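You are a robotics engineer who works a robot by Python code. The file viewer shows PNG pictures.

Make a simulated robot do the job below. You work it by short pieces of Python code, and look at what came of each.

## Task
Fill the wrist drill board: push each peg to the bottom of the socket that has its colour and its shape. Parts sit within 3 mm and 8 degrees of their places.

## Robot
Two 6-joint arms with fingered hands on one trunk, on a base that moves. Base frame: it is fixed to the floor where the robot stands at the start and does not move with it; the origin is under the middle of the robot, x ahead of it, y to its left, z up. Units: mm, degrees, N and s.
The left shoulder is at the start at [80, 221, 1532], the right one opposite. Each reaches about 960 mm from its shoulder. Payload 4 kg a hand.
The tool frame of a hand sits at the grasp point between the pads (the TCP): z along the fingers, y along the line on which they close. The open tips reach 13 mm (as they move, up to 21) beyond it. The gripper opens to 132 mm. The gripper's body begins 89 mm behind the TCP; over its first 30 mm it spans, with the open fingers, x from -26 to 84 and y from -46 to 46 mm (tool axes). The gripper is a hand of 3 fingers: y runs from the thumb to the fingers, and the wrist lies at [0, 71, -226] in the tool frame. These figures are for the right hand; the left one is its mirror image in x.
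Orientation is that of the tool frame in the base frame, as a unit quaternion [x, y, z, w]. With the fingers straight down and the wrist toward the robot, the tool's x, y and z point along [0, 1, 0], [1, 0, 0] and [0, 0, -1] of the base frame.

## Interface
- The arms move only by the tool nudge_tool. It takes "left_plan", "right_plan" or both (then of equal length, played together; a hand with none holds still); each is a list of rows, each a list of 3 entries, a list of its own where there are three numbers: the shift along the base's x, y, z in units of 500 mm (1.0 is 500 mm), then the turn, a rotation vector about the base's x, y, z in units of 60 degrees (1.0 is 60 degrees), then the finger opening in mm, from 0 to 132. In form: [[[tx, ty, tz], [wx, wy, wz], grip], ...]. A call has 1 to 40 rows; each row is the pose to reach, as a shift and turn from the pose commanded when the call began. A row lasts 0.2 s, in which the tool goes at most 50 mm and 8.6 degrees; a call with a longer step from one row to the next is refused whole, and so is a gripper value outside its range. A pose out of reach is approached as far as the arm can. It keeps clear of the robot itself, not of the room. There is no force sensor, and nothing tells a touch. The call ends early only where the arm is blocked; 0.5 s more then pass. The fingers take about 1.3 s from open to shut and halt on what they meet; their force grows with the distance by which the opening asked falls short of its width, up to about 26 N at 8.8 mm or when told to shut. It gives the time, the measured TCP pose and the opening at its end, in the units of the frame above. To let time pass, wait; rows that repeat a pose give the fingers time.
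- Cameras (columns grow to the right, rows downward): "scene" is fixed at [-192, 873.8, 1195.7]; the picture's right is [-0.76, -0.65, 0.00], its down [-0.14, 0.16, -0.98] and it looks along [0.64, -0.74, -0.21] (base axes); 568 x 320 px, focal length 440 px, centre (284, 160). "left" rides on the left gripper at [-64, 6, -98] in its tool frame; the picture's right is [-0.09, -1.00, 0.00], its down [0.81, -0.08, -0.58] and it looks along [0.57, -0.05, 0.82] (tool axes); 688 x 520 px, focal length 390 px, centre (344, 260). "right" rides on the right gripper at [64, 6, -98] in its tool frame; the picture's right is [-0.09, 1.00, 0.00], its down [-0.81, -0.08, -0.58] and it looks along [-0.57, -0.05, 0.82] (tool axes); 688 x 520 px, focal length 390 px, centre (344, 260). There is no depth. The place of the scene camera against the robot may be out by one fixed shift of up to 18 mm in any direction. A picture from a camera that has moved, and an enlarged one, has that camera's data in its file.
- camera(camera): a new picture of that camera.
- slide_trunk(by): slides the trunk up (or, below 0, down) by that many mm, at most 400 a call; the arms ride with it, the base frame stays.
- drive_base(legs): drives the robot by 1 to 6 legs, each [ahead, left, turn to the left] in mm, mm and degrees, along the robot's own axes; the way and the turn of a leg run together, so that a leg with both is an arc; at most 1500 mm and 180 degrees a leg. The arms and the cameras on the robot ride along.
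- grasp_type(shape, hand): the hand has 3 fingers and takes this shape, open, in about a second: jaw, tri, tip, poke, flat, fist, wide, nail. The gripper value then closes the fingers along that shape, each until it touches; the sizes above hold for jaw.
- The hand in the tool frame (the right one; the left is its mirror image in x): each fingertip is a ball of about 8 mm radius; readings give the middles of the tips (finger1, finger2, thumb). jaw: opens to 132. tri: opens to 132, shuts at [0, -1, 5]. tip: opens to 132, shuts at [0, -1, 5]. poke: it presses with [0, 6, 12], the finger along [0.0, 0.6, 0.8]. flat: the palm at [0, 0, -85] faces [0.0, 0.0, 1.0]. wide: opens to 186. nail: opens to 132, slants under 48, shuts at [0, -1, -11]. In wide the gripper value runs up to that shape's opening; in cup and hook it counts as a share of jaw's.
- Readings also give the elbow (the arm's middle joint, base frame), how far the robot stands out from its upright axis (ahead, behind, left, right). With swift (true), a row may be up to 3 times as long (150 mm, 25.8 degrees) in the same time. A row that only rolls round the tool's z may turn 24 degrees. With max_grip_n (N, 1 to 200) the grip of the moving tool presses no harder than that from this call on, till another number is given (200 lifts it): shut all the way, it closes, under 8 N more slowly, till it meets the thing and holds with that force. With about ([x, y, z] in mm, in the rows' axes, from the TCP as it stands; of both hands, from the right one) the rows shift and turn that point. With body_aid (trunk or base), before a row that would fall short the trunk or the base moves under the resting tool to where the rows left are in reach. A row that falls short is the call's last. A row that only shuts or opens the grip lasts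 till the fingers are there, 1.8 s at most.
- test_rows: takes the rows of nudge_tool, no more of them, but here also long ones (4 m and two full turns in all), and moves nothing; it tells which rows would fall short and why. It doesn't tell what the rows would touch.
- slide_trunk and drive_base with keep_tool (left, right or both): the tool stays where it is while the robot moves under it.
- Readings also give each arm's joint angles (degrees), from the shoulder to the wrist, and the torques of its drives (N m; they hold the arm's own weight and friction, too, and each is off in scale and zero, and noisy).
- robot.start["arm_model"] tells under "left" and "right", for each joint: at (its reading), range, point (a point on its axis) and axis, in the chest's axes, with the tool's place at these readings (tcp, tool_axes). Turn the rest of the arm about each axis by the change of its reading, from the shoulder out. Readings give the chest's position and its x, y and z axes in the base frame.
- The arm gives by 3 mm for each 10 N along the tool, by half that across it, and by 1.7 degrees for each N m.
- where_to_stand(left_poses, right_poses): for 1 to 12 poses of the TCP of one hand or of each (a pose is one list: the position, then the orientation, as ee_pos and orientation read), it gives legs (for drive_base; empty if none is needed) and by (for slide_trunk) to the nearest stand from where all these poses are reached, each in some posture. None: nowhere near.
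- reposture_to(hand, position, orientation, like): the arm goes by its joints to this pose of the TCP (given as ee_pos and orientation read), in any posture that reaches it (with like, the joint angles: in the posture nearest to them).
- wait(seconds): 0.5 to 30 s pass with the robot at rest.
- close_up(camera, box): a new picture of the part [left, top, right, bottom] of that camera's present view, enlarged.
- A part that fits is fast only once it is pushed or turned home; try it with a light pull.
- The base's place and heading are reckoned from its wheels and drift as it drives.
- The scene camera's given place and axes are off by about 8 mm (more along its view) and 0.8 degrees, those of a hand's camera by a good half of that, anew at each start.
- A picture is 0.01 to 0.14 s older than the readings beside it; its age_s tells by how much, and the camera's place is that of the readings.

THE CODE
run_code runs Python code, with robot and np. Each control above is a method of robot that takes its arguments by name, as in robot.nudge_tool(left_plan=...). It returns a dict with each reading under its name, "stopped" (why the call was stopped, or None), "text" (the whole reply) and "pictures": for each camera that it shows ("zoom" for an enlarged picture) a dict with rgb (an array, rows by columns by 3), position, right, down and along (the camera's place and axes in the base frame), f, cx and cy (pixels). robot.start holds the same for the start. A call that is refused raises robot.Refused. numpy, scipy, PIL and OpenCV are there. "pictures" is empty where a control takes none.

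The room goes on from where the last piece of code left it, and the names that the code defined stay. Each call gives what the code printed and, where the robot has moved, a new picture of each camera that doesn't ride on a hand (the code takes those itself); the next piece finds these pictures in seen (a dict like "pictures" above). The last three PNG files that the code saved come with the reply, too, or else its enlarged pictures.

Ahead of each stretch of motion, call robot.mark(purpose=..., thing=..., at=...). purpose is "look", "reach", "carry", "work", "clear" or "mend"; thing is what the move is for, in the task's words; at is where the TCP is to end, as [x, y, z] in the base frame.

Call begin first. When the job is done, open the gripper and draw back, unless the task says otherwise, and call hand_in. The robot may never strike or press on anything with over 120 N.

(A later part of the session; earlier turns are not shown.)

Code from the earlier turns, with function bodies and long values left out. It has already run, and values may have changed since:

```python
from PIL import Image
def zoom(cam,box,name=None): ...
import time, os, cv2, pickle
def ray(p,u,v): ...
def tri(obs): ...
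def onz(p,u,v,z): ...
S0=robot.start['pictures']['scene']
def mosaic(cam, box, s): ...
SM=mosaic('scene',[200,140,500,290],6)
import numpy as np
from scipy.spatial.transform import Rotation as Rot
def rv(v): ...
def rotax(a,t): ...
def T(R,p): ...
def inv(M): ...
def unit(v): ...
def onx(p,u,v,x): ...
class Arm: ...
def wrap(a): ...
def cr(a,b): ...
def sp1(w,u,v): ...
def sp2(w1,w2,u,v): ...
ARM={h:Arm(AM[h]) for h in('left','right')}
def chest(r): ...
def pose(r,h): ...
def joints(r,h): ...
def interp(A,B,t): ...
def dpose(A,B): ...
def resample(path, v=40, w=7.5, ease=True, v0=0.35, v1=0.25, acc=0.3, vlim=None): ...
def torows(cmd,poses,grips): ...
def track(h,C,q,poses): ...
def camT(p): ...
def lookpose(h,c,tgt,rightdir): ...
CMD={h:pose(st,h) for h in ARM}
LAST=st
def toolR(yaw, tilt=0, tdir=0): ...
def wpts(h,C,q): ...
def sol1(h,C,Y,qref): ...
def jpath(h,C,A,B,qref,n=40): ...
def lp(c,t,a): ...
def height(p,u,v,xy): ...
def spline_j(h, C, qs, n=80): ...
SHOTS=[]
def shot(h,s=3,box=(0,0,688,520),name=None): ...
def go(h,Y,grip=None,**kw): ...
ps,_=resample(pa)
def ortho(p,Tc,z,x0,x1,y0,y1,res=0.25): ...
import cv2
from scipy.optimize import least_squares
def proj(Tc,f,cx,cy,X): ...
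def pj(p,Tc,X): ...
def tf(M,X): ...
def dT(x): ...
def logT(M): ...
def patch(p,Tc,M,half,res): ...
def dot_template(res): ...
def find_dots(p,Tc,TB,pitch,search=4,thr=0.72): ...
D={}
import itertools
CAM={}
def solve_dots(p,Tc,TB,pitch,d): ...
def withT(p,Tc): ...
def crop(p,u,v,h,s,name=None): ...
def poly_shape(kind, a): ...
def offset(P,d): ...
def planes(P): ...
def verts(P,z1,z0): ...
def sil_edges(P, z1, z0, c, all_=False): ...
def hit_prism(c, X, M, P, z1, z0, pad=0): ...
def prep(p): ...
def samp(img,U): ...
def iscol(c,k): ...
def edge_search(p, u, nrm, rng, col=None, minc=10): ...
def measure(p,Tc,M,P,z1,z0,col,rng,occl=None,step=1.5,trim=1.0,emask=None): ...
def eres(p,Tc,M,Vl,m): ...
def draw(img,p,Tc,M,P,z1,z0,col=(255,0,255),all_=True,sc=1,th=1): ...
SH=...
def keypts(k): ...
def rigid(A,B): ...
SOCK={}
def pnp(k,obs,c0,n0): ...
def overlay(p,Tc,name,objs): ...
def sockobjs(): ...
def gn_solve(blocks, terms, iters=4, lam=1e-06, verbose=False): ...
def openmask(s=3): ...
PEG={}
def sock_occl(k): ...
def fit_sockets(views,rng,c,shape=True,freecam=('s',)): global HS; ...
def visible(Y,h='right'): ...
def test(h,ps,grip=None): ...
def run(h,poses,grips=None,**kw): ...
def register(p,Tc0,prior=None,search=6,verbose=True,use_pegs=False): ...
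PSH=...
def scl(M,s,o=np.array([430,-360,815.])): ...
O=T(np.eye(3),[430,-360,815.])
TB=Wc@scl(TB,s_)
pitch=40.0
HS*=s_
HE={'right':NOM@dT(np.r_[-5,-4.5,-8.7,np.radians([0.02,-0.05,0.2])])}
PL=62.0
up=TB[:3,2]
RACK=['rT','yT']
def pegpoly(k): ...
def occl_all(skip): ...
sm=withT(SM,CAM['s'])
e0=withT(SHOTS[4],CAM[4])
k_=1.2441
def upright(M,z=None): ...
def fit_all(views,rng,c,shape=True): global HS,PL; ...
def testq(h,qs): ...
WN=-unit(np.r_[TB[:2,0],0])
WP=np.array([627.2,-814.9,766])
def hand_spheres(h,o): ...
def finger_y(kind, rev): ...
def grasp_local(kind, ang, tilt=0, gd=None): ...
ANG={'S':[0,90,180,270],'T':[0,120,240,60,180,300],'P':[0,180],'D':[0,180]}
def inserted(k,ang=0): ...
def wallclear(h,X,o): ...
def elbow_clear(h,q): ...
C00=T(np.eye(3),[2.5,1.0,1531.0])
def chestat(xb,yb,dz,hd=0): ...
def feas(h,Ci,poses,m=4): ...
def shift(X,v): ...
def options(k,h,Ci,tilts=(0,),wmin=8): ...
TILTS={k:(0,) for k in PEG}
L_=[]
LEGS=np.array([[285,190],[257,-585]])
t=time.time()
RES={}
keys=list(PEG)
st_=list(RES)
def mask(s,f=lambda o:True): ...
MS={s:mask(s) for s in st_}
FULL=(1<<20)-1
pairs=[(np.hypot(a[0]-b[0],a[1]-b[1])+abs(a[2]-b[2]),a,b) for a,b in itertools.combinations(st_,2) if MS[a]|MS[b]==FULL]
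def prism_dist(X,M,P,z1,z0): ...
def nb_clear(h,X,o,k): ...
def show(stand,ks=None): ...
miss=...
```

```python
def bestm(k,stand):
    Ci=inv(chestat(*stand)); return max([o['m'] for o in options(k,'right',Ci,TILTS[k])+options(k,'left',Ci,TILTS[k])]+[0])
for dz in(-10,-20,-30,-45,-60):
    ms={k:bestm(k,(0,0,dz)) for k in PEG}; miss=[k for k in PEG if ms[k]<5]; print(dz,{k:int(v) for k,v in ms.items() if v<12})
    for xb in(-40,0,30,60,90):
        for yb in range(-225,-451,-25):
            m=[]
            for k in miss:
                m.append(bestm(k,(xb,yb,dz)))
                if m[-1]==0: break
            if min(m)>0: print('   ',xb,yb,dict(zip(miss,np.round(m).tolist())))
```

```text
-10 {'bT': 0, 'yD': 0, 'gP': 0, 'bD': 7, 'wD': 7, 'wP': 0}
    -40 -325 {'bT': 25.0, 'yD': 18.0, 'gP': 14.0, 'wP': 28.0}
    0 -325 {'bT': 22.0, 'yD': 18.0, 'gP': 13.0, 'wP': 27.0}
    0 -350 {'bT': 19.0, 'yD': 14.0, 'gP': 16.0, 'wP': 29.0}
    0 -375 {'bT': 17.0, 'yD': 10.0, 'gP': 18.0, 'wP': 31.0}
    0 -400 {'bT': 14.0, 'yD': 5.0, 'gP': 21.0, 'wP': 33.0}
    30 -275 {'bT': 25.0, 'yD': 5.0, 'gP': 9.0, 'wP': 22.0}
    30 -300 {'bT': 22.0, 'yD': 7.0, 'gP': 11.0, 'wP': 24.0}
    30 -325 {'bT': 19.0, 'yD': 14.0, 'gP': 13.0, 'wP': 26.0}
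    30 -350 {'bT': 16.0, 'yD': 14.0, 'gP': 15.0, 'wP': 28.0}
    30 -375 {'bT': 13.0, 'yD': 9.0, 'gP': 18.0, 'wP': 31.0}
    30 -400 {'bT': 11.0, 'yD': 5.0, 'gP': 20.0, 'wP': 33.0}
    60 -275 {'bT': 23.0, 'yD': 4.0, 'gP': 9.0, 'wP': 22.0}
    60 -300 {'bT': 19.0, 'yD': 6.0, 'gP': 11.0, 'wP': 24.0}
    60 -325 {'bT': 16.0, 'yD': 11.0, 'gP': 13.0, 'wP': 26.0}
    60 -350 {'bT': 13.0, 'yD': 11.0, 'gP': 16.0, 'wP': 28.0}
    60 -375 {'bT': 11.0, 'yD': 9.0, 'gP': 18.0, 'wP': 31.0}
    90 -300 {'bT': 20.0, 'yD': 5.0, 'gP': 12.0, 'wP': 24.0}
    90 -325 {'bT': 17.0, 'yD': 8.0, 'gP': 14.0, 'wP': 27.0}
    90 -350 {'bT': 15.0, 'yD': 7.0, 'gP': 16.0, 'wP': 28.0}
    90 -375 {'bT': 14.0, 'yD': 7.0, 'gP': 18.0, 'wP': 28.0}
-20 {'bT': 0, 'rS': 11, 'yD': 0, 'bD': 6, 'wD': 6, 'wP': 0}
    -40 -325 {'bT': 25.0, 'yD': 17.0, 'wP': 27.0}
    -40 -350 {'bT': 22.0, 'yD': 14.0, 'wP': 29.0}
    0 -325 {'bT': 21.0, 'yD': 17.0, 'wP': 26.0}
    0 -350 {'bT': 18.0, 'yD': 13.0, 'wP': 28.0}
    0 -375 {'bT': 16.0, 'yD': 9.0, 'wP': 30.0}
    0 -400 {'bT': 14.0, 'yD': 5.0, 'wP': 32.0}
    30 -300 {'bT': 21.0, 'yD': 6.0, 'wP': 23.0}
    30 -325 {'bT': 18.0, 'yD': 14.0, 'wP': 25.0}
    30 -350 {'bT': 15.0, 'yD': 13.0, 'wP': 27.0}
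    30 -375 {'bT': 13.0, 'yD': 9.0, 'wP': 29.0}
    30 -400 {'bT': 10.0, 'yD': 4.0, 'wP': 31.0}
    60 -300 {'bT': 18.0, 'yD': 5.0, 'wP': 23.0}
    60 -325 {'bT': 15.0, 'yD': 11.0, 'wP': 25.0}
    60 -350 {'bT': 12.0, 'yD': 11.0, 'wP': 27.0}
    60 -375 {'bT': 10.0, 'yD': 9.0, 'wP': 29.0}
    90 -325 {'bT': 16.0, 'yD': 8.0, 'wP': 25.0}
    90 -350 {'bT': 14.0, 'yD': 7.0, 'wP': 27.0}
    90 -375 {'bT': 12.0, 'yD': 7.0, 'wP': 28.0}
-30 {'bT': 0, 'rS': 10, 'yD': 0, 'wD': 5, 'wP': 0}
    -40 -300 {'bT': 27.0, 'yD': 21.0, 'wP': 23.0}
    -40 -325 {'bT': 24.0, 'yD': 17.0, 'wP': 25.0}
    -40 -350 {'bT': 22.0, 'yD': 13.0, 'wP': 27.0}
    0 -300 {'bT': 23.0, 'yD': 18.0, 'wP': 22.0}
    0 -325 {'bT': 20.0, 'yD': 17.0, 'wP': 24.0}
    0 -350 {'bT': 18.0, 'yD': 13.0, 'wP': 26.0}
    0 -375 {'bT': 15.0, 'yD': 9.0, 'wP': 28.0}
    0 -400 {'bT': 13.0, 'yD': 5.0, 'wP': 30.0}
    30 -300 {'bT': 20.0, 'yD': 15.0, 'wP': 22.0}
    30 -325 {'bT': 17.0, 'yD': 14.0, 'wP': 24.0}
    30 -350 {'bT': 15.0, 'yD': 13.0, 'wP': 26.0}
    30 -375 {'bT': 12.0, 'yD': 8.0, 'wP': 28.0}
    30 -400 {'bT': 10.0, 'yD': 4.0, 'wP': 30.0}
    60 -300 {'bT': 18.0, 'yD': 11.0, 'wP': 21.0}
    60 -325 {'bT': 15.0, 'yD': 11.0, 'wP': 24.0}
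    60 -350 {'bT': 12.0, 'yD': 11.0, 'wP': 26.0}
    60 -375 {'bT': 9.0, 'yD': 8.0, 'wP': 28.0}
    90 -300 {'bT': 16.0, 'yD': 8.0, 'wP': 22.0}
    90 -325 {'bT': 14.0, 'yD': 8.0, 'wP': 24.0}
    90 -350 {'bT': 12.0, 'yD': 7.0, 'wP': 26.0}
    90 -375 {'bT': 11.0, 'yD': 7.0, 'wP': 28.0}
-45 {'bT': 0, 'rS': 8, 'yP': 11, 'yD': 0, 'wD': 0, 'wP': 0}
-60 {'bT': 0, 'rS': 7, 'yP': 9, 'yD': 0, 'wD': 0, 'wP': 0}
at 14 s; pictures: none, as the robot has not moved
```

```python
def show2(stand,h):
    Ci=inv(chestat(*stand)); print('STAND',stand,h)
    for k in PEG:
        os_=options(k,h,Ci,TILTS[k])
        if not os_: continue
        os_.sort(key=lambda o:(o['rev']*(k[1]=='T')*200+abs(o['tilt'])*5+np.degrees(abs(o['qp'][5]-o['qi'][5]))-min(o['m'],12)*5))
        s=''
        for o in os_[:4]:
            G,_,w=grasp_local(k[1],o['ap'],o['tilt'])
            s+=' |%s t%d %d>%d m%d q7 %d>%d %s'%(' rev' if o['rev'] else '',o['tilt'],o['ap'],o['ai'],o['m'],np.degrees(o['qp'][5]),np.degrees(o['qi'][5]),{a:float(b) for a,b in nb_clear(o['h'],PEG[k]@G,w+11,k).items()} or '')
        print(' ',k,len(os_),s)
for s in((0,0,-15),(0,-325,-15)):
    for h in('right','left'): show2(s,h)
```

```text
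STAND (0, 0, -15) right
  gD 1  | t0 0>0 m20 q7 -97>149 
  rS 2  | t-10 90>270 m6 q7 -66>-3  | t-10 90>180 m12 q7 -66>55 
  wS 2  | t0 90>270 m17 q7 -88>-153 {'yP': 1.5, 'rT': 3.4} | t0 180>270 m15 q7 153>-153 {'rT': 4.4}
  wT 6  | t-25 240>120 m16 q7 -19>-15  | t-25 240>240 m16 q7 -19>88  | rev t-15 300>60 m15 q7 -85>-11  | rev t-25 300>60 m13 q7 -79>2 
  bS 4  | t0 270>0 m28 q7 -135>-136  | t0 180>0 m8 q7 -51>-136 {'yD': -2.7} | t0 180>90 m8 q7 -51>96 {'yD': -2.7} | t0 270>90 m14 q7 -135>96 
  rT 6  | t0 120>240 m28 q7 -128>-130  | t0 240>0 m17 q7 81>71  | t0 120>0 m17 q7 -128>71  | t0 240>240 m22 q7 81>-130 
  yT 8  | t0 120>120 m15 q7 -153>-148  | t0 240>240 m5 q7 67>70  | rev t0 60>60 m15 q7 -89>-92  | rev t0 180>180 m32 q7 116>135 
  bD 1  | t0 0>0 m7 q7 109>53 
  wD 1  | t0 0>0 m7 q7 57>-163 
  yS 4  | t0 270>180 m23 q7 -99>-71  | t0 0>0 m22 q7 138>69  | t0 270>0 m22 q7 -99>69  | t0 0>180 m23 q7 138>-71 
  gS 6  | t0 90>270 m19 q7 91>89 {'rD': -1.7} | t0 0>180 m4 q7 -137>-166  | t0 0>90 m10 q7 -137>-73  | t0 90>90 m10 q7 91>-73 {'rD': -1.7}
  rD 1  | rev t0 180>180 m31 q7 -92>131 
  gT 4  | rev t0 180>300 m7 q7 -88>-34  | rev t0 300>180 m24 q7 97>19 {'rD': -3.7} | rev t0 180>180 m24 q7 -88>19  | rev t0 300>300 m7 q7 97>-34 {'rD': -3.7}
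STAND (0, 0, -15) left
  bP 1  | rev t0 180>180 m24 q7 137>118 
  gD 1  | t0 0>0 m7 q7 162>-85 
  yP 1  | rev t0 180>180 m15 q7 -137>16 
  rP 2  | rev t0 180>180 m23 q7 -87>9 {'wS': 2.0} | rev t10 180>180 m21 q7 -86>21 {'wS': -2.0}
  wT 2  | rev t25 60>180 m25 q7 -42>-29  | rev t25 60>60 m25 q7 -42>100 
  rT 10  | t0 0>0 m15 q7 69>34  | t0 0>240 m15 q7 69>-17  | t0 120>240 m20 q7 -148>-17  | t0 120>0 m20 q7 -148>34 
  yS 8  | t0 180>180 m26 q7 84>110  | t0 180>90 m22 q7 84>40  | t0 270>270 m25 q7 -135>-83  | t0 180>0 m14 q7 84>-18 
  gS 6  | t0 0>180 m21 q7 -85>-115  | t0 180>90 m7 q7 67>82  | t0 270>90 m11 q7 157>82 {'rD': 3.0} | t0 0>90 m21 q7 -85>82 
  gT 12  | t0 120>240 m29 q7 127>116  | t0 240>0 m16 q7 -82>-43  | t0 120>120 m18 q7 127>32  | t0 240>120 m18 q7 -82>32 
STAND (0, -325, -15) right
  yT 5  | t0 240>240 m35 q7 85>94  | t0 120>120 m36 q7 -111>-100  | t0 240>120 m36 q7 85>-100  | t0 120>240 m35 q7 -111>94 
  gS 4  | t0 90>270 m37 q7 114>124 {'rD': -1.7} | t0 0>180 m30 q7 -112>-124  | t0 0>270 m30 q7 -112>124  | t0 90>180 m39 q7 114>-124 {'rD': -1.7}
  rD 1  | rev t0 180>180 m21 q7 -72>-141 
  gT 8  | t0 240>0 m16 q7 -119>-85  | t0 0>120 m27 q7 87>124  | t0 0>0 m16 q7 87>-85  | t0 240>120 m30 q7 -119>124 
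  wP 1  | rev t0 180>180 m26 q7 -130>96 {'gT': 1.5}
STAND (0, -325, -15) left
  bT 2  | t0 120>120 m10 q7 115>-158  | rev t0 180>60 m21 q7 -145>126 {'bP': 3.4}
  bP 1  | rev t0 180>180 m36 q7 96>95 
  gD 1  | t0 0>0 m37 q7 113>-130 
  rP 2  | rev t0 180>180 m18 q7 -127>-41 {'wS': 2.0} | rev t10 180>180 m24 q7 -130>-27 {'wS': -2.0}
  wT 5  | rev t15 60>300 m16 q7 -91>5  | rev t25 60>300 m13 q7 -85>19  | rev t15 60>60 m27 q7 -91>67  | rev t25 60>60 m19 q7 -85>76 
  bS 6  | t0 0>90 m15 q7 -89>-95 {'yD': -3.5} | t0 270>0 m14 q7 154>143  | t0 270>270 m4 q7 154>64  | t0 0>270 m4 q7 -89>64 {'yD': -3.5}
  yD 1  | rev t0 180>180 m17 q7 -151>-125 
  rT 2  | rev t0 180>300 m21 q7 -124>-48  | rev t0 60>300 m21 q7 86>-48 
  gP 1  | rev t0 180>180 m12 q7 -65>-111 
  yS 6  | t0 0>270 m35 q7 -123>-130  | t0 270>180 m38 q7 105>82  | t0 0>0 m14 q7 -123>-53  | t0 270>0 m14 q7 105>-53 
  gS 2  | t0 90>270 m12 q7 -69>-75 {'rD': -1.7} | t0 90>90 m12 q7 -69>81 {'rD': -1.7}
  gT 5  | t0 240>0 m15 q7 -121>-43  | t0 240>120 m24 q7 -121>12  | t0 240>240 m24 q7 -121>29  | rev t0 300>60 m14 q7 -70>-13 {'rD': -3.7}
at 14 s; pictures: none, as the robot has not moved
```

```python
pl=r'''
from scipy.interpolate import BSpline
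def fkv(arm,Q):
    # vectorised: Q (n,6) -> R (n,3,3), p (n,3), elbow, wrist (chest frame)
    n=len(Q); R=np.broadcast_to(np.eye(3),(n,3,3)); p=np.zeros((n,3)); pts={}
    for i in range(6):
        if i in(2,4): pts[i]=R@arm.P[i]+p
        a=arm.A[i]; K=np.array([[0,-a[2],a[1]],[a[2],0,-a[0]],[-a[1],a[0],0]]); t=Q[:,i]-arm.q0[i]
        Ri=np.eye(3)+np.sin(t)[:,None,None]*K+(1-np.cos(t))[:,None,None]*(K@K)
        p=p+np.einsum('nij,nj->ni',R,arm.P[i]-Ri@arm.P[i]); R=R@Ri
    return R@arm.M[:3,:3],R@arm.M[:3,3]+p,pts[2],pts[4]
def seg_d(X,A,B):
    E=B-A; d=X[...,None,:]-A; t=np.clip((d*E).sum(-1)/(E*E).sum(-1),0,1); return np.linalg.norm(d-t[...,None]*E,axis=-1)
def box_d(X,lo,hi):
    q=np.maximum(lo-X,X-hi); return np.linalg.norm(np.maximum(q,0),axis=-1)+np.minimum(q.max(-1),0)
RAD={'S':13.3,'T':15.4,'P':15.8,'D':14.3}
def arm_caps(h,Cw,q,o):
    R,p,e,w=fkv(ARM[h],q[None]); X=Cw@T(R[0],p[0]); e=tf(Cw,e[0]); w=tf(Cw,w[0]); s=tf(Cw,ARM[h].P[1])
    return [(s,e,80),(e,w,68),(w,tf(X,[0,0,-112]),55),(tf(X,[0,0,-100]),tf(X,[72 if h=='right' else -72,0,-103]),24),(tf(X,[0,30,-85]),tf(X,[0,o/2+10,5]),26),(tf(X,[0,-30,-85]),tf(X,[0,-o/2-10,5]),15)]
class World:
    def __init__(s,skip=(),other=None):
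        C_=[]
        for k,M in PEG.items():
            if k not in skip: C_.append((tf(M,[0,0,-7]),tf(M,[0,0,-PL]),RAD[k[1]]))
        for k,M in SOCK.items():
            C_.append((tf(M,[0,0,-12]),tf(M,[0,0,-22]),RAD[k[1]]+9))
        s.A=np.array([c[0] for c in C_]); s.B=np.array([c[1] for c in C_]); s.r=np.array([c[2] for c in C_]); s.other=other
    def dist(s,X):
        # near things (pegs, sockets, table), wall, far things (screen, other arm)
        d=np.minimum(box_d(X,np.array([225,-640,0]),np.array([660,235,809])),box_d(X,np.array([290,-105,0]),np.array([538,195,820])))
        low=X[...,2]<1050
        if low.any(): d[low]=np.minimum(d[low],(seg_d(X[low],s.A,s.B)-s.r).min(-1))
        f=box_d(X,np.array([555,-3000,1285]),np.array([700,-430,2500]))
        if s.other:
            f=np.minimum(f,(seg_d(X,np.array([c[0] for c in s.other]),np.array([c[1] for c in s.other]))-np.array([c[2] for c in s.other])).min(-1))
        return d,(X-WP)@WN,f
def body_spheres(h,o,held=None,kind=None):
    S=hand_spheres(h,o)[[0,2,4,6,7,9,11,13,14,16,18,20,21,22,24,25,26]]
    if held is not None: S=np.vstack([S]+[np.r_[tf(held,[0,0,z]),RAD[kind]] for z in(-PL+10,-PL+27)])
    return S
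def clearances(h,Cw,Q,S,W):
    R,p,e,w=fkv(ARM[h],Q); X=np.einsum('nij,sj->nsi',R,S[:,:3])+p[:,None]
    arm=np.stack([e,e*.67+w*.33,e*.33+w*.67],1); X=np.concatenate([X,arm],1); r=np.r_[S[:,3],75,55,58]
    d,wl,f=W.dist(tf(Cw,X))
    col=np.hypot(np.maximum(X[...,0]+73,0),np.maximum(np.abs(X[...,1])-110,0))-r
    chestb=box_d(X,np.array([-200,-200,-110]),np.array([140,200,300]))-r
    return (d-r).min(1),(wl-r).min(1),np.minimum(f-r,chestb).min(1),col.min(1),R,p
def plan_free(h,Cw,qa,qb,ta,tb,S,W,marg=22,nc=5,n=44,verbose=True,init=None,wmarg=20):
    arm=ARM[h]; K=nc+4; kn=np.r_[[0]*3,np.linspace(0,1,K-2),[1]*3]; u=np.linspace(0,1,n)
    Bm=BSpline.design_matrix(u,kn,3).toarray(); gre=np.array([kn[i+1:i+4].mean() for i in range(K)])
    ends=clearances(h,Cw,np.array([qa,qb]),S,W)
    def ramp(e,m): return np.minimum(m,np.minimum(e[0]-0.5+m*u*6,e[1]-0.5+m*(1-u)*6))
    m0,m1,m2,m3=ramp(ends[0],marg),ramp(ends[1],wmarg),ramp(ends[2],35),ramp(ends[3],16)
    lm=ramp([arm.marg(qa),arm.marg(qb)],7)
    def ctrl(x):
        x=np.atleast_2d(x); c=np.zeros((len(x),K,6)); c[:,0]=qa; c[:,-1]=qb; c[:,2:-2]=x[:,:nc*6].reshape(-1,nc,6)
        c[:,1]=qa+ta*(8+np.abs(x[:,-2:-1])*100) if ta is not None else qa+(c[:,2]-qa)/3
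        c[:,-2]=qb-tb*(8+np.abs(x[:,-1:])*100) if tb is not None else qb+(c[:,-3]-qb)/3
        return c
    def res(x):
        Q=Bm@ctrl(x); b=len(Q); d,wl,f,col,R,p=clearances(h,Cw,Q.reshape(-1,6),S,W); d,wl,f,col=[a.reshape(b,n) for a in(d,wl,f,col)]
        p=p.reshape(b,n,3); R=R.reshape(b,n,9)*200; Z=np.concatenate([p,R,Q*40],2); v=np.diff(Z,axis=1); a=np.diff(v,axis=1)
        mg=np.degrees(np.minimum(Q-arm.lim[:,0],arm.lim[:,1]-Q).min(2))
        pen=np.concatenate([np.maximum(m0-d,0),np.maximum(m1-wl,0),np.maximum(m2-f,0),np.maximum(m3-col,0),3*np.maximum(lm-mg,0),2*np.maximum(np.degrees(Q[...,4])+18,0),2*np.maximum(min(20,np.degrees(min(qa[2],qb[2])))-np.degrees(Q[...,2]),0)],1)
        return np.concatenate([v.reshape(b,-1)*0.3,a.reshape(b,-1)*1.2,pen*2,x.reshape(b,-1)[:,-2:]*0.5],1)
    def jac(x):
        Xs=np.vstack([x,x+np.eye(len(x))*1e-4]); r=res(Xs); return ((r[1:]-r[0])/1e-4).T
    x0=np.r_[(qa+(qb-qa)*gre[2:-2,None]+(0 if init is None else np.sin(np.pi*gre[2:-2,None])*init)).ravel(),0.1,0.1]
    s=least_squares(lambda x:res(x)[0],x0,jac,max_nfev=40,xtol=1e-4,ftol=1e-3)
    Q=BSpline.design_matrix(np.linspace(0,1,150),kn,3).toarray()@ctrl(s.x)[0]
    d,wl,f,col,R,p=clearances(h,Cw,Q,S,W)
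    info=dict(near=d.min().round(),near_mid=d[25:-25].min().round(),wall=wl.min().round(),far=f.min().round(),col=col.min().round(),lim=round(min(arm.marg(q) for q in Q)),q6=np.degrees(Q[:,4].max()).round(),len=np.linalg.norm(np.diff(p,axis=0),axis=1).sum().round(),zmax=tf(Cw,p)[:,2].max().round(),cost=round(s.cost))
    if verbose: print({k:int(v) for k,v in info.items()})
    return [Cw@T(a,b) for a,b in zip(R,p)],Q,info
def iksel(h,Cw,X,qref=None):
    s=[a for a in ARM[h].ik(inv(Cw)@X,-2) if a[4]<0]
    if not s: return None
    return s[0] if qref is None else min(s,key=lambda a:np.abs(a-qref).max())
def line(A,B,n=None):
    n=n or max(2,int(np.linalg.norm(A[:3,3]-B[:3,3])/2)+2); return [interp(A,B,t) for t in np.linspace(0,1,n)]
def plan_move(h,Cw,A,B,out,inn,S,W,vout=14,vin=12,**kw):
    # leave A straight along out, fly, arrive at B straight along inn. returns dense path, speed limits, index of parts
    A1=A if out is None else shift(A,out); B1=B if inn is None else shift(B,-np.asarray(inn))
    qa=iksel(h,Cw,A1); qb=iksel(h,Cw,B1)
    ta=None if out is None else qa-iksel(h,Cw,shift(A1,-unit(out))); tb=None if inn is None else iksel(h,Cw,shift(B1,unit(inn)))-qb
    mid,Q,info=plan_free(h,Cw,qa,qb,ta,tb,S,W,**kw); mid[0]=A1; mid[-1]=B1
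    p0=[] if out is None else line(A,A1)[:-1]; p2=[] if inn is None else line(B1,B)[1:]
    path=p0+mid+p2; P=np.array([X[:3,3] for X in path]); s=np.r_[0,np.cumsum(np.linalg.norm(np.diff(P,axis=0),axis=1))]
    vl=np.full(len(path),44.)
    if out is not None: vl=np.minimum(vl,vout+0.3*np.maximum(s-s[len(p0)]+10,0))
    if inn is not None: vl=np.minimum(vl,vin+0.25*np.maximum(s[len(path)-len(p2)-1]-s+5,0))
    return path,vl,(len(p0),len(p0)+len(mid)),info
'''
open('lib6.py','w').write(pl); exec(pl)
# world-from-robot correction, from all registered shots
WR=np.eye(4)
def calib(h,ids,prior=None,verbose=True,src=('read','cmd')):
    base=prior if prior is not None else HE[h]
    def f(x):
        r=[]
        for i in ids:
            p=SHOTS[i]
            for s_ in src:
                X=pose(p['read'],h) if s_=='read' else p['cmd']
                e=logT(inv(O@dT(x[:6])@inv(O)@X@base@dT(x[6:]))@CAM[i]@HE[h]@inv(HE[h])); r.append(np.r_[e[:3]/0.8,np.degrees(e[3:])/0.15])
        return np.r_[np.concatenate(r),x[6:9]/3,np.degrees(x[9:])/0.4]
    s=least_squares(f,np.zeros(12),loss='soft_l1'); x=s.x
    if verbose: print('world',x[:3].round(2),np.degrees(x[3:6]).round(2),'he',(base@dT(x[6:]))[:3,3].round(2),np.degrees(x[9:]).round(2))
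    return O@dT(x[:6])@inv(O),base@dT(x[6:])
SHOTS[2]['cmd']=ps[3].copy()
_=calib('right',range(5),src=('read',)); _=calib('right',range(5),src=('cmd',))
for p in SHOTS: 
    X=CAM[p['id']]@inv(HE['right']); print((X[:3,3]-p['cmd'][:3,3]).round(1),np.degrees(Rot.from_matrix(X[:3,:3]@p['cmd'][:3,:3].T).as_rotvec()).round(2),(X[:3,3]-pose(p['read'],'right')[:3,3]).round(1))
Cw=chest(LAST); G,rev,w=grasp_local('S',0); X=PEG['yS']@G
Wd=World(other=arm_caps('left',Cw,joints(LAST,'left'),132))
t=time.time(); path,vl,ix,info=plan_move('right',Cw,CMD['right'],shift(X,up*38),None,-up*15,body_spheres('right',60),Wd); print(time.time()-t)
ps_,us=resample(path,44,8,vlim=vl); print(len(ps_),[x[:3,3].round().tolist() for x in ps_]); print(test('right',ps_))
```

```text
world [ 0.93  0.38 -1.46] [ 0.02 -0.07  0.04] he [  73.22    2.28 -103.87] [ 0.03 -0.06 -0.06]
world [0.09 0.22 0.84] [ 0.11  0.1  -0.09] he [  72.68    0.22 -102.27] [-0.11  0.2  -0.09]
[ 1.2 -0.9 -0.7] [ 0.25 -0.04  0.02] [ 0.8 -0.2 -0.4]
[-0.1  0.3  1.3] [ 0.03 -0.24  0.06] [ 0.6  0.6 -0.4]
[-0.6 -2.7  0.3] [-0.25 -0.02  0.02] [-0.1  0.4 -0.9]
[-0.1  0.2  1.7] [-0.12  0.03 -0.18] [ 0.3 -0.5  0.1]
[ 0.4 -0.2  0.5] [0.13 0.03 0.07] [-0.6 -0.7  0.3]
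{'near': 26, 'near_mid': 49, 'wall': 280, 'far': 98, 'col': 111, 'lim': 7, 'q6': -58, 'len': 173, 'zmax': 1060, 'cost': 255}
0.5283257961273193
15 [[332.0, 139.0, 1053.0], [328.0, 139.0, 1043.0], [322.0, 139.0, 1030.0], [317.0, 140.0, 1017.0], [311.0, 140.0, 1004.0], [306.0, 141.0, 991.0], [300.0, 141.0, 978.0], [295.0, 141.0, 966.0], [289.0, 142.0, 953.0], [284.0, 142.0, 939.0], [278.0, 143.0, 925.0], [273.0, 143.0, 910.0], [272.0, 143.0, 897.0], [272.0, 143.0, 889.0], [272.0, 143.0, 884.0]]
every row is in reach
at 14 s; pictures: scene
```

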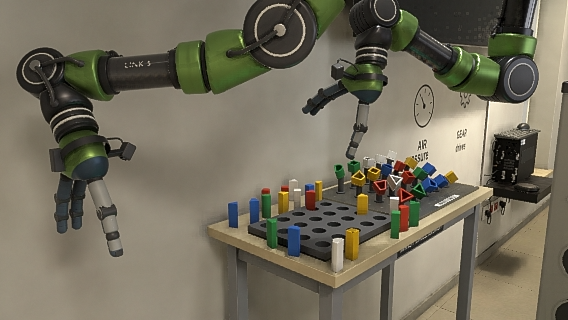

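```python
COL={'r':'red','g':'green','b':'blue','y':'yellow','w':'white'}; SHP={'S':'square','T':'triangular','P':'trapezoid','D':'D-shaped'}
def nm(k): return COL[k[0]]+' '+SHP[k[1]]+' peg'
def mark(pu,k,X): robot.mark(purpose=pu,thing=nm(k) if k in PEG or k in SOCK else k,at=[float(a) for a in X[:3,3]])
mark('reach','yS',X)
gr=list(np.interp(np.arange(len(ps_)),[0,9],[122,34]))
r=run('right',ps_,gr); print(r['right_fingertips'])
p=shot('right',3); Image.fromarray(p['rgb']).resize((1376,1040)).save('a.png')
def scene_zoom(Xw,half=110,s=6):
    u=proj(CAM['s'],SM['f']/6,284,160,Xw)[0]; d=np.linalg.norm(Xw-CAM['s'][:3,3]); hp=half*440/d
    box=[int(max(0,u[0]-hp)),int(max(0,u[1]-hp)),int(min(568,u[0]+hp)),int(min(320,u[1]+hp))]
    p=mosaic('scene',box,s); p['id']='s'; return p
sz=scene_zoom(X[:3,3]+[0,0,80],130); Image.fromarray(sz['rgb']).save('s.png')
```

```text
t 17.7 err [ 0.8 -0.4 -1.6] [-0.09 -0.04  0.06] open 34.0 q [-57.2, -4.8, 0.0, 93.7, 23.6, -55.5, 141.1] chest [3.2, 1.8, 1531.1]
[[12.5, 24.5, 5.3], [-11.5, 25.4, 5.4], [0.3, -26.3, 4.1]]
at 18 s; pictures: scene, a.png, s.png
```

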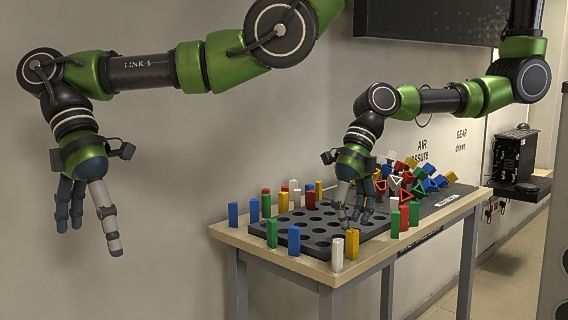

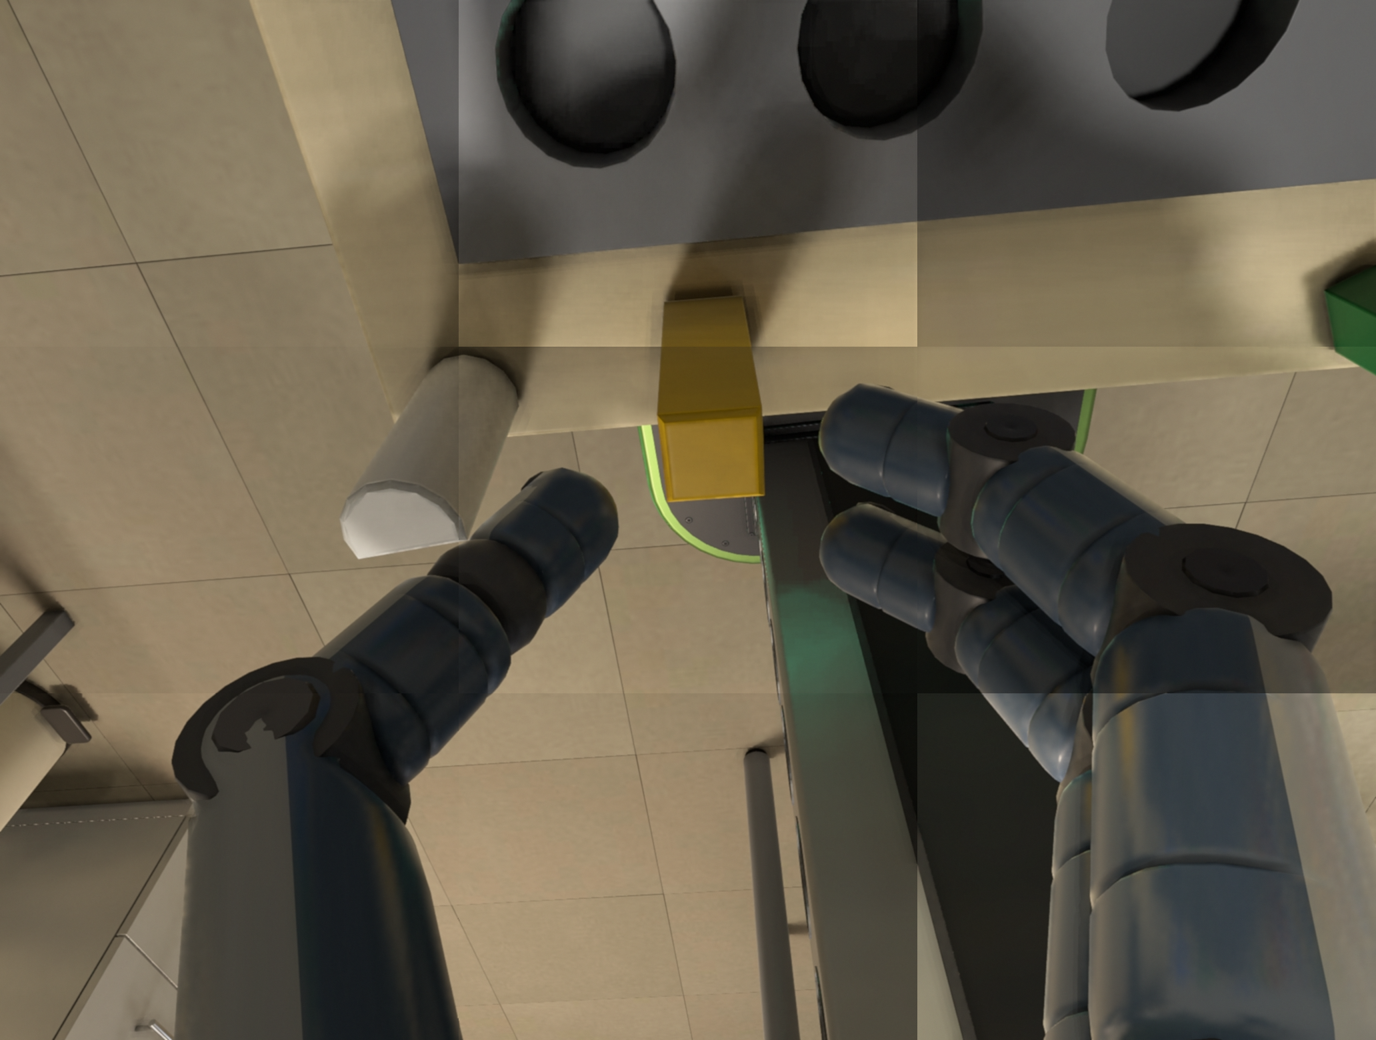

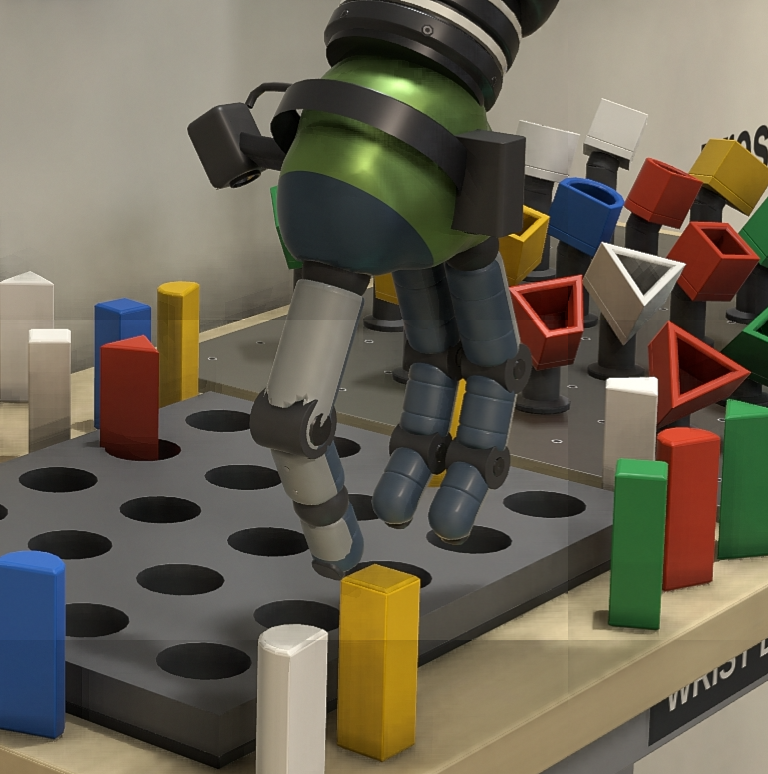

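```python
pt=withT(p,HE['right'])
for n,(u,v),x in(('f1 distal',(1010,428),22),('f1 middle',(1226,573),23.5),('thumb middle',(268,712),12),('thumb distal',(492,590),0),('f1 tip',(868,435),12.3),('f2 tip',(866,552),-11.7),('thumb tip',(568,518),0.3)):
    d=ray(pt,u*1.5,v*1.5); print(n,(pt['position']+d*(x-pt['position'][0])/d[0]).round(1))
def register2(p,Tc0,skip=(),w=(1.0,0.25),rngs=((10,3),(5,1),(2.5,0.5)),verbose=True,occ=None):
    # camera pose from dots, sockets, standing pegs and the rack, with the robot's pose as prior
    Tc=Tc0; sc=p['f']/1171; d=find_dots(p,Tc,TB,pitch,5)
    def pri(Tc): x=logT(inv(Tc0)@Tc); return np.r_[x[:3]/w[0],np.degrees(x[3:])/w[1]]*1.0
    objs=[(('s',k),M,poly_shape(k[1],SH[k[1]]),-HS,k[0]) for k,M in SOCK.items()]+[(('p',k),M,pegpoly(k),-PL,k[0]) for k,M in PEG.items() if k not in skip]
    for it,(rng,c) in enumerate(rngs):
        terms=[(['c'],pri,None)]
        if len(d):
            terms.append((['c'],lambda Tc,d=d,X=tf(TB,np.c_[d[:,:2]*pitch,0*d[:,0]]):4*(pj(p,Tc,X)-d[:,2:4]).ravel(),c*4))
            if it==0 and len(d)>=5: Tc=gn_solve({'c':Tc},terms,6)[0]['c']
        for key,M,P,z0,col in objs:
            oc=occl_all(key); m=measure(p,Tc,M,P,0,z0,col,rng*sc*max(1,min(2,250/np.linalg.norm(M[:3,3]-Tc[:3,3]))),oc if occ is None else (lambda c_,X,oc=oc:oc(c_,X)|occ(c_,X)))
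            if m: terms.append((['c'],lambda Tc,M=M,V=verts(P,0,z0),m=m:eres(p,Tc,M,V,m)/sc,c))
        b,sd=gn_solve({'c':Tc},terms,4); Tc=b['c']
        if it==0: d=find_dots(p,Tc,TB,pitch,0.8)
    R=np.concatenate([t[1](Tc) for t in terms[1:]]+[[0]]); x=logT(inv(Tc0)@Tc)
    if verbose: print('reg',p['id'],'dots',len(d),'n',len(R),'med',np.median(np.abs(R)).round(2),'shift',x[:3].round(2),np.degrees(x[3:]).round(2),'sd',sd['c'][:3].round(2))
    p['sd']=sd['c']; D[p['id']]=d
    return Tc
CAM[p['id']]=register2(p,pose(r,'right')@HE['right'])
Xc=CAM[p['id']]@inv(HE['right']); print('tool vs cmd',(Xc[:3,3]-CMD['right'][:3,3]).round(2),np.degrees(Rot.from_matrix(Xc[:3,:3]@CMD['right'][:3,:3].T).as_rotvec()).round(2)); print((inv(Xc)@PEG['yS']).round(3))
```

```text
f1 distal [ 22.   38.1 -14.8]
f1 middle [ 23.5  46.6 -46.9]
thumb middle [ 12.  -49.9 -45. ]
thumb distal [  0.  -34.8 -12.1]
f1 tip [12.3 24.   3.4]
f2 tip [-11.7  24.8   4.8]
thumb tip [  0.3 -25.3   5.1]
reg 5 dots 0 n 153 med 0.26 shift [-0.59  0.89 -0.38] [ 0.2   0.13 -0.14] sd [0.11 0.26 0.18]
tool vs cmd [ 0.67 -0.05 -1.02] [-0.14 -0.23  0.25]
[[-1.0000e+00 -4.0000e-03  4.0000e-03 -7.7300e-01]
 [-4.0000e-03  1.0000e+00  2.0000e-03 -3.6400e-01]
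 [-4.0000e-03  2.0000e-03 -1.0000e+00  2.2977e+01]
 [ 0.0000e+00  0.0000e+00  0.0000e+00  1.0000e+00]]
at 18 s; pictures: none, as the robot has not moved
```

```python
def hand_spheres(h,o):
    a=o/2+8; m=1 if h=='right' else -1; S=[]; k=max(0.2,min(1,(75-a)/50)); d=a+13*k; mj=max(a*0.5+36,a-8)
    for x,s in((12,1),(-12,1),(0,-1)):
        S+=[(x,s*a,5,8.5),(x,s*(a+d)/2,-4,9),(x,s*d,-13,10.5),(x,s*(d+mj)/2,-29,10.5),(x,s*mj,-45,13),(x,s*(28+mj)/2,-65,12),(x,s*28,-85,13)]
    S+=[(0,0,-112,44),(m*72,4,-103,20),(m*50,4,-108,12),(0,20,-160,40),(0,42,-190,45),(0,71,-226,68)]
    return np.array(S,float)
def corr(h,Xcam):
    # offset that turns a wanted true pose into a command, from one measured pose
    dR=CMD[h][:3,:3]@Xcam[:3,:3].T; dp=CMD[h][:3,3]-Xcam[:3,3]
    return lambda Y: T(dR@Y[:3,:3],Y[:3,3]+dp)
G,rev,w=grasp_local('S',0,0,13); X=PEG['yS']@G
Xg=corr('right',Xc)(X); ps_,_=resample(line(CMD['right'],Xg),14,8)
mark('reach','yS',Xg)
r=run('right',ps_+[Xg,Xg],[34]*(len(ps_)+1)+[0]); print(r['right_fingertips'])
p=shot('right',3); Image.fromarray(p['rgb']).resize((1376,1040)).save('a.png')
sz=scene_zoom(X[:3,3]+[0,0,20],80); Image.fromarray(sz['rgb']).save('s.png')
```

```text
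t 21.1 err [ 0.4 -0.1  0.5] [-0.45 -0.16 -0.27] open 16.9 q [-57.3, -3.8, 0.0, 86.6, 25.1, -50.0, 138.8] chest [3.2, 1.9, 1531.1]
[[11.5, 17.7, 4.9], [-11.6, 17.4, 4.4], [0.0, -12.2, 1.8]]
at 21 s; pictures: scene, a.png, s.png
```

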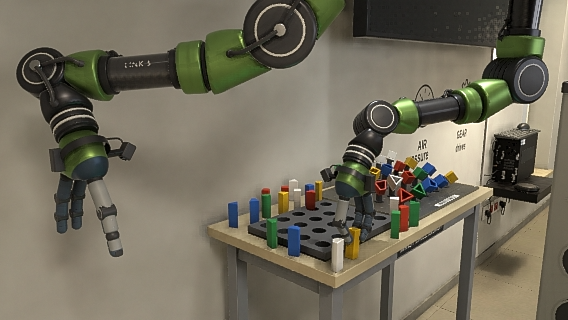

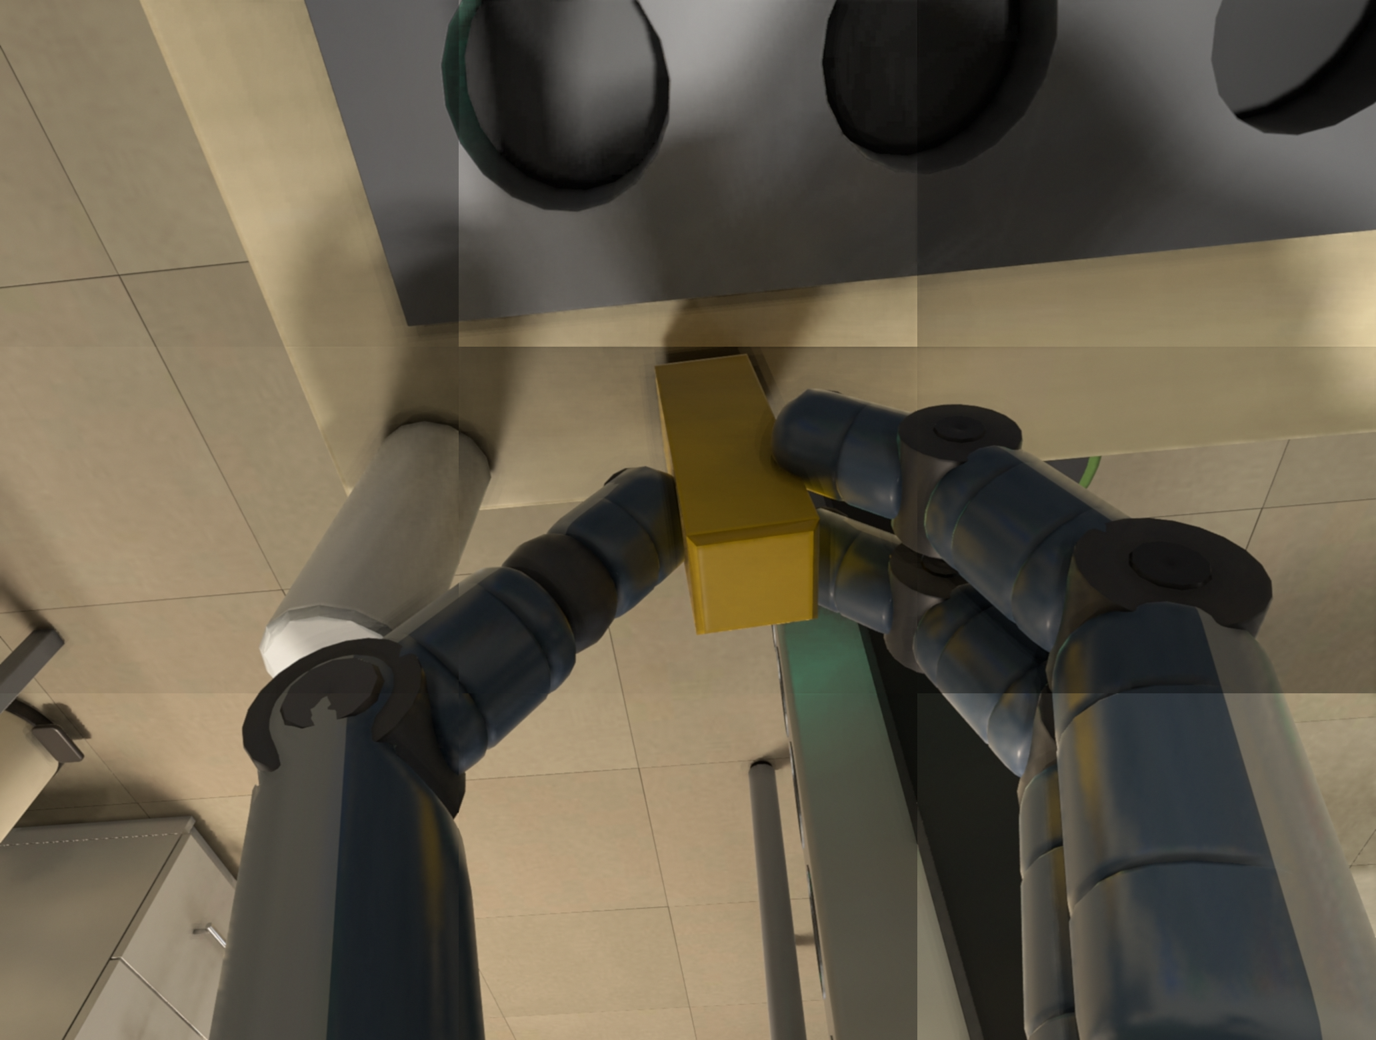

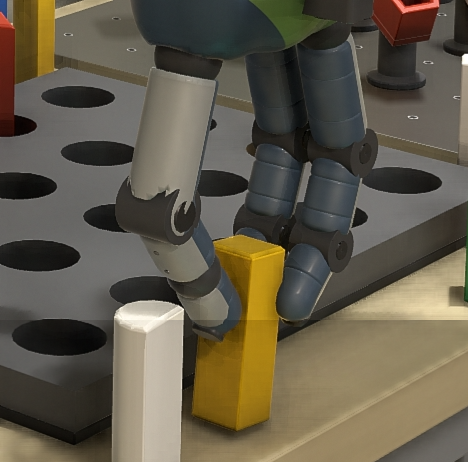

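```python
fit2=r'''
def pverts(P,L,ch):
    Pi=offset(P,-ch); n=len(P)
    return np.vstack([np.c_[Pi,np.zeros(n)],np.c_[P,np.full(n,-ch)],np.c_[P,np.full(n,-L+ch)],np.c_[Pi,np.full(n,-L)]])
def psil(V,c,all_=False):
    n=len(V)//4; fr=np.zeros((5,n),bool); fr[0]=c[2]>V[0,2]; fr[4]=c[2]<V[-1,2]; I=np.arange(n); J=(I+1)%n
    for r in range(3):
        a=V[r*n+I]; N=np.cross(V[(r+1)*n+I]-a,V[r*n+J]-a); fr[r+1]=((c-a)*N).sum(1)>0
    E=[]
    for i in range(n):
        for r in range(4):
            if fr[r,i]!=fr[r+1,i] or (all_ and fr[r,i]): E.append((r*n+i,r*n+J[i]))
        for r in range(3):
            if fr[r+1,i]!=fr[r+1,i-1] or (all_ and fr[r+1,i]): E.append((r*n+i,(r+1)*n+i))
    return E
def measureV(p,Tc,M,Vl,col,rng,occl=None,step=1.0,trim=0.7):
    c=tf(inv(M),Tc[:3,3]); E=psil(Vl,c); ia=[];ib=[];tt=[]; Vw=tf(M,Vl)
    if ((Vw-Tc[:3,3])@Tc[:3,2]).min()<25: return None
    for a,b in E:
        L=np.linalg.norm(Vl[a]-Vl[b])
        if L<2*trim+0.6: continue
        n=max(1,int((L-2*trim)/step)); t=(trim+(np.arange(n)+.5)/n*(L-2*trim))/L; ia+=[a]*n; ib+=[b]*n; tt+=list(t)
    ia,ib,tt=np.array(ia),np.array(ib),np.array(tt)
    X=Vw[ia]*(1-tt[:,None])+Vw[ib]*tt[:,None]; U=pj(p,Tc,Vw); u=pj(p,Tc,X)
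    d=U[ib]-U[ia]; ln=np.linalg.norm(d,axis=1); d/=ln[:,None]; nrm=np.c_[d[:,1],-d[:,0]]
    nrm*=np.sign(((u-U.mean(0))*nrm).sum(1))[:,None]
    off,ok=edge_search(p,u,nrm,rng,col); ok&=ln>6
    if occl is not None: ok&=~occl(Tc[:3,3],X)
    if p.get('mask') is not None:
        H,W=p['mask'].shape; ok&=~p['mask'][np.clip(u[:,1].astype(int),0,H-1),np.clip(u[:,0].astype(int),0,W-1)]
    if ok.sum()==0: return None
    return dict(ia=ia[ok],ib=ib[ok],pt=(u+off[:,None]*nrm)[ok],n=nrm[ok])
def drawV(img,p,Tc,M,V,col=(255,0,255),all_=False):
    U=(pj(p,Tc,tf(M,V))-0.5)*16
    for a,b in psil(V,tf(inv(M),Tc[:3,3]),all_): cv2.line(img,tuple(U[a].astype(int).tolist()),tuple(U[b].astype(int).tolist()),col,1,cv2.LINE_AA,4)
def finger_spheres(h,tips):
    S=[]
    for i,t in enumerate(np.array(tips)):
        s=-1 if i==2 else 1; a=abs(t[1]); k=max(0.2,min(1,(75-a)/50)); d=np.array([t[0],s*(a+(14.5 if i<2 else 12)*k),t[2]-18]); m=np.array([t[0],s*max(a*0.5+35.5,a-8),-45]); b=np.array([t[0],s*28,-85])
        for A,B,r0,r1 in((t,d,8.7,10.5),(d,m,10.5,13),(m,b,13,13)):
            for u in np.linspace(0,1,7)[:-1]: S.append(np.r_[A+(B-A)*u,r0+(r1-r0)*u])
    S+=[(0,0,-112,44),(0,20,-160,40),(0,42,-190,45),(0,71,-226,60)]
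    return np.array(S,float)
def sph_occl(X_,S,pad=0.8):
    Cs=tf(X_,S[:,:3])
    def f(c,X):
        d=X-c; L=np.linalg.norm(d,axis=1); d=d/L[:,None]; t=d@(Cs-c).T; h2=(S[:,3]+pad)**2-(((Cs-c)**2).sum(1)-t*t)
        return ((h2>0)&(t>0)&(t-np.sqrt(np.maximum(h2,0))<L[:,None]+1.5)).any(1)
    return f
'''
open('lib7.py','w').write(fit2); exec(fit2)
CH=1.0; PL=61.0
for k in PEG: PEG[k]=shift(PEG[k],up*0.3)
def refit_pegs(views,rng,c):
    global PL,CH
    b={'p'+k:M for k,M in PEG.items()}; b.update({'ph'+k:v for k,v in PSH.items()}); b['L']=np.array([PL,CH]); b['zt']=np.array([-8.0]); terms=[]
    for p in views:
        for k,M in PEG.items():
            m=measureV(p,CAM[p['id']],M,pverts(pegpoly(k),PL,CH),k[0],rng,occl_all(('p',k)))
            if m: terms.append((['p'+k,'ph'+k[1],'L'],lambda M,a,H,p=p,m=m,k=k:eres(p,CAM[p['id']],M,pverts(poly_shape(k[1],a),*H),m),c))
    n=len(terms)
    for k in PEG:
        terms.append((['p'+k],lambda M:(M[:3,:2].T@up)/0.0005,None))
        if k not in RACK: terms.append((['p'+k,'L','zt'],lambda M,L,z:np.array([(tf(inv(TB),M[:3,3])[2]-L[0]-z[0])/0.02]),None))
    terms.append((['phD'],lambda a,a0=PSH['D'].copy():np.r_[(a-a0)*1.0,(a[1]-a[-1])*100],None))
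    b,sd=gn_solve(b,terms,3)
    for k in PEG: PEG[k]=b['p'+k]
    for k in PSH: PSH[k]=b['ph'+k]
    PL,CH=b['L']; R=np.concatenate([t[1](*[b[n] for n in t[0]]) for t in terms[:n]]); print(len(R),np.median(np.abs(R)).round(3),b['L'].round(2),b['zt'].round(2))
PSH['D']=np.array([11.65,8.27,12.4,-2.2,10.9,2.4,7.3,6.2,2.6,8.27])
for rng,c in((5,1),(3,0.6),(2,0.5),(2,0.4)): refit_pegs(SHOTS[:5]+[SM],rng,c)
print({k:v.round(2) for k,v in PSH.items()}); print(offset(poly_shape('D',SH['D']),-4.5).round(2)); print(offset(poly_shape('P',SH['P']),-4.5).round(2))
```

```text
7621 0.23 [61.71  0.91] [-8.2]
7695 0.214 [61.71  0.9 ] [-8.21]
7648 0.204 [61.7  0.9] [-8.2]
7639 0.196 [61.7  0.9] [-8.2]
{'S': array([9.42]), 'T': array([7.7]), 'P': array([11.96,  5.45, 10.37]), 'D': array([11.62,  8.22, 12.33, -2.64, 10.35,  3.34,  5.75,  6.73,  2.35,
        8.22])}
[[-11.7   -8.23]
 [ 11.7   -8.23]
 [ 12.42  -3.1 ]
 [ 10.92   2.02]
 [  7.41   6.07]
 [  2.59   8.23]
 [ -2.59   8.23]
 [ -7.41   6.07]
 [-10.92   2.02]
 [-12.42  -3.1 ]]
[[-11.98 -10.46]
 [ 11.98 -10.46]
 [  5.49  10.46]
 [ -5.49  10.46]]
at 21 s; pictures: none, as the robot has not moved
```

```python
PSH['D']=np.array([11.66,8.2,12.38,-3.1,10.88,2.0,7.38,6.04,2.58,8.2])
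for rng,c in((2,0.5),):
    _d=PSH['D'].copy(); refit_pegs(SHOTS[:5]+[SM],rng,c); print(PSH['D'].round(2)); PSH['D']=_d
def PV(k): return pverts(pegpoly(k),PL,CH)
def fit_peg(k,M0,views,Xtool,S,sig=(3,3,1.5,6,6,6),rngs=(5,3.5,2,1,0.5,0.3),verbose=True,prior=None):
    # views: (picture, camera pose); ranges in mm
    M=M0; V=PV(k); so=sph_occl(Xtool,S); oa=occl_all(('p',k)); occ=lambda c,X:so(c,X)|oa(c,X); sig=np.r_[sig[:3],np.radians(sig[3:])]
    Cn=T(np.eye(3),[0,0,-18]); Mp=M0 if prior is None else prior
    for rg in rngs:
        terms=[(['m'],lambda M:logT(inv(Mp@Cn)@M@Cn)/sig*0.15,None)]; cnt=[]
        for p,Tc in views:
            s=p['f']/np.linalg.norm(tf(M,[0,0,-35])-Tc[:3,3]); m=measureV(p,Tc,M,V,k[0],max(rg*s,2.0),occ,step=0.8)
            cnt.append(0 if m is None else len(m['ia']))
            if m: terms.append((['m'],lambda M,p=p,Tc=Tc,m=m,s=s:eres(p,Tc,M,V,m)/s*(1 if s>3 else 0.6),max(rg*0.25,0.08)))
        b,sd=gn_solve({'m':M},terms,5); M=b['m']
    R=[np.abs(t[1](M)) for t in terms[1:]]; sd=sd['m']*0.15
    inl=sum((r<0.15).sum() for r in R)
    if verbose: print('peg fit n',cnt,'inl',inl,'med',[round(float(np.median(r)),3) for r in R],'sd',sd[:3].round(2),np.degrees(sd[3:]).round(2))
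    return M,inl
def view_fit(name,k,M,views,extra=(),half=45,size=620):
    ims=[]
    for p,Tc in views:
        im=p['rgb'].copy(); drawV(im,p,Tc,M,PV(k))
        for e in extra: draw(im,p,Tc,*e,col=(0,255,255),all_=False)
        c=tf(M,[0,0,-40]); u=pj(p,Tc,c)[0]; hp=half*p['f']/np.linalg.norm(c-Tc[:3,3])
        ims.append(np.array(Image.fromarray(im).crop((int(u[0]-hp),int(u[1]-hp),int(u[0]+hp),int(u[1]+hp))).resize((size,size),Image.LANCZOS)))
    Image.fromarray(np.hstack(ims)).save(name)
def rel(A,B):
    x=logT(inv(A)@B); return 'xyz %s rot %s'%(x[:3].round(2),np.degrees(x[3:]).round(2))
S_=finger_spheres('right',r['right_fingertips']); X0=pose(r,'right')
CAM[p['id']]=register2(p,X0@HE['right'],skip=('yS',),occ=sph_occl(X0,S_)); Xc=CAM[p['id']]@inv(HE['right'])
vw=[(p,CAM[p['id']]),(sz,CAM['s'])]
M,_=fit_peg('yS',PEG['yS'],vw,Xc,S_); print(rel(PEG['yS'],M)); M1,_=fit_peg('yS',PEG['yS'],vw[:1],Xc,S_); print(rel(PEG['yS'],M1))
view_fit('f.png','yS',M,vw); print((inv(Xc)@M).round(3))
```

```text
7563 0.203 [61.7  0.9] [-8.2]
[11.62  8.22 12.34 -2.71 10.73  2.4   6.78  6.23  2.43  8.22]
reg 6 dots 0 n 7 med 0.73 shift [-0.67 -0.4  -0.34] [ 0.04 -0.12  0.04] sd [0.67 0.56 0.91]
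peg fit n [121, 130] inl 225 med [0.048, 0.05] sd [0.06 0.03 0.04] [0.05 0.08 0.18]
xyz [0.8  4.41 1.82] rot [-5.91  0.18 -2.  ]
peg fit n [118] inl 113 med [0.025] sd [0.26 0.07 0.25] [0.07 0.17 0.22]
xyz [0.39 4.36 2.21] rot [-5.93  0.05 -1.84]
[[-1.0000e+00 -2.4000e-02 -4.0000e-03 -1.1660e+00]
 [-2.4000e-02  9.9400e-01  1.0700e-01  5.0300e+00]
 [ 2.0000e-03  1.0700e-01 -9.9400e-01 -1.3989e+01]
 [ 0.0000e+00  0.0000e+00  0.0000e+00  1.0000e+00]]
at 21 s; pictures: f.png
```

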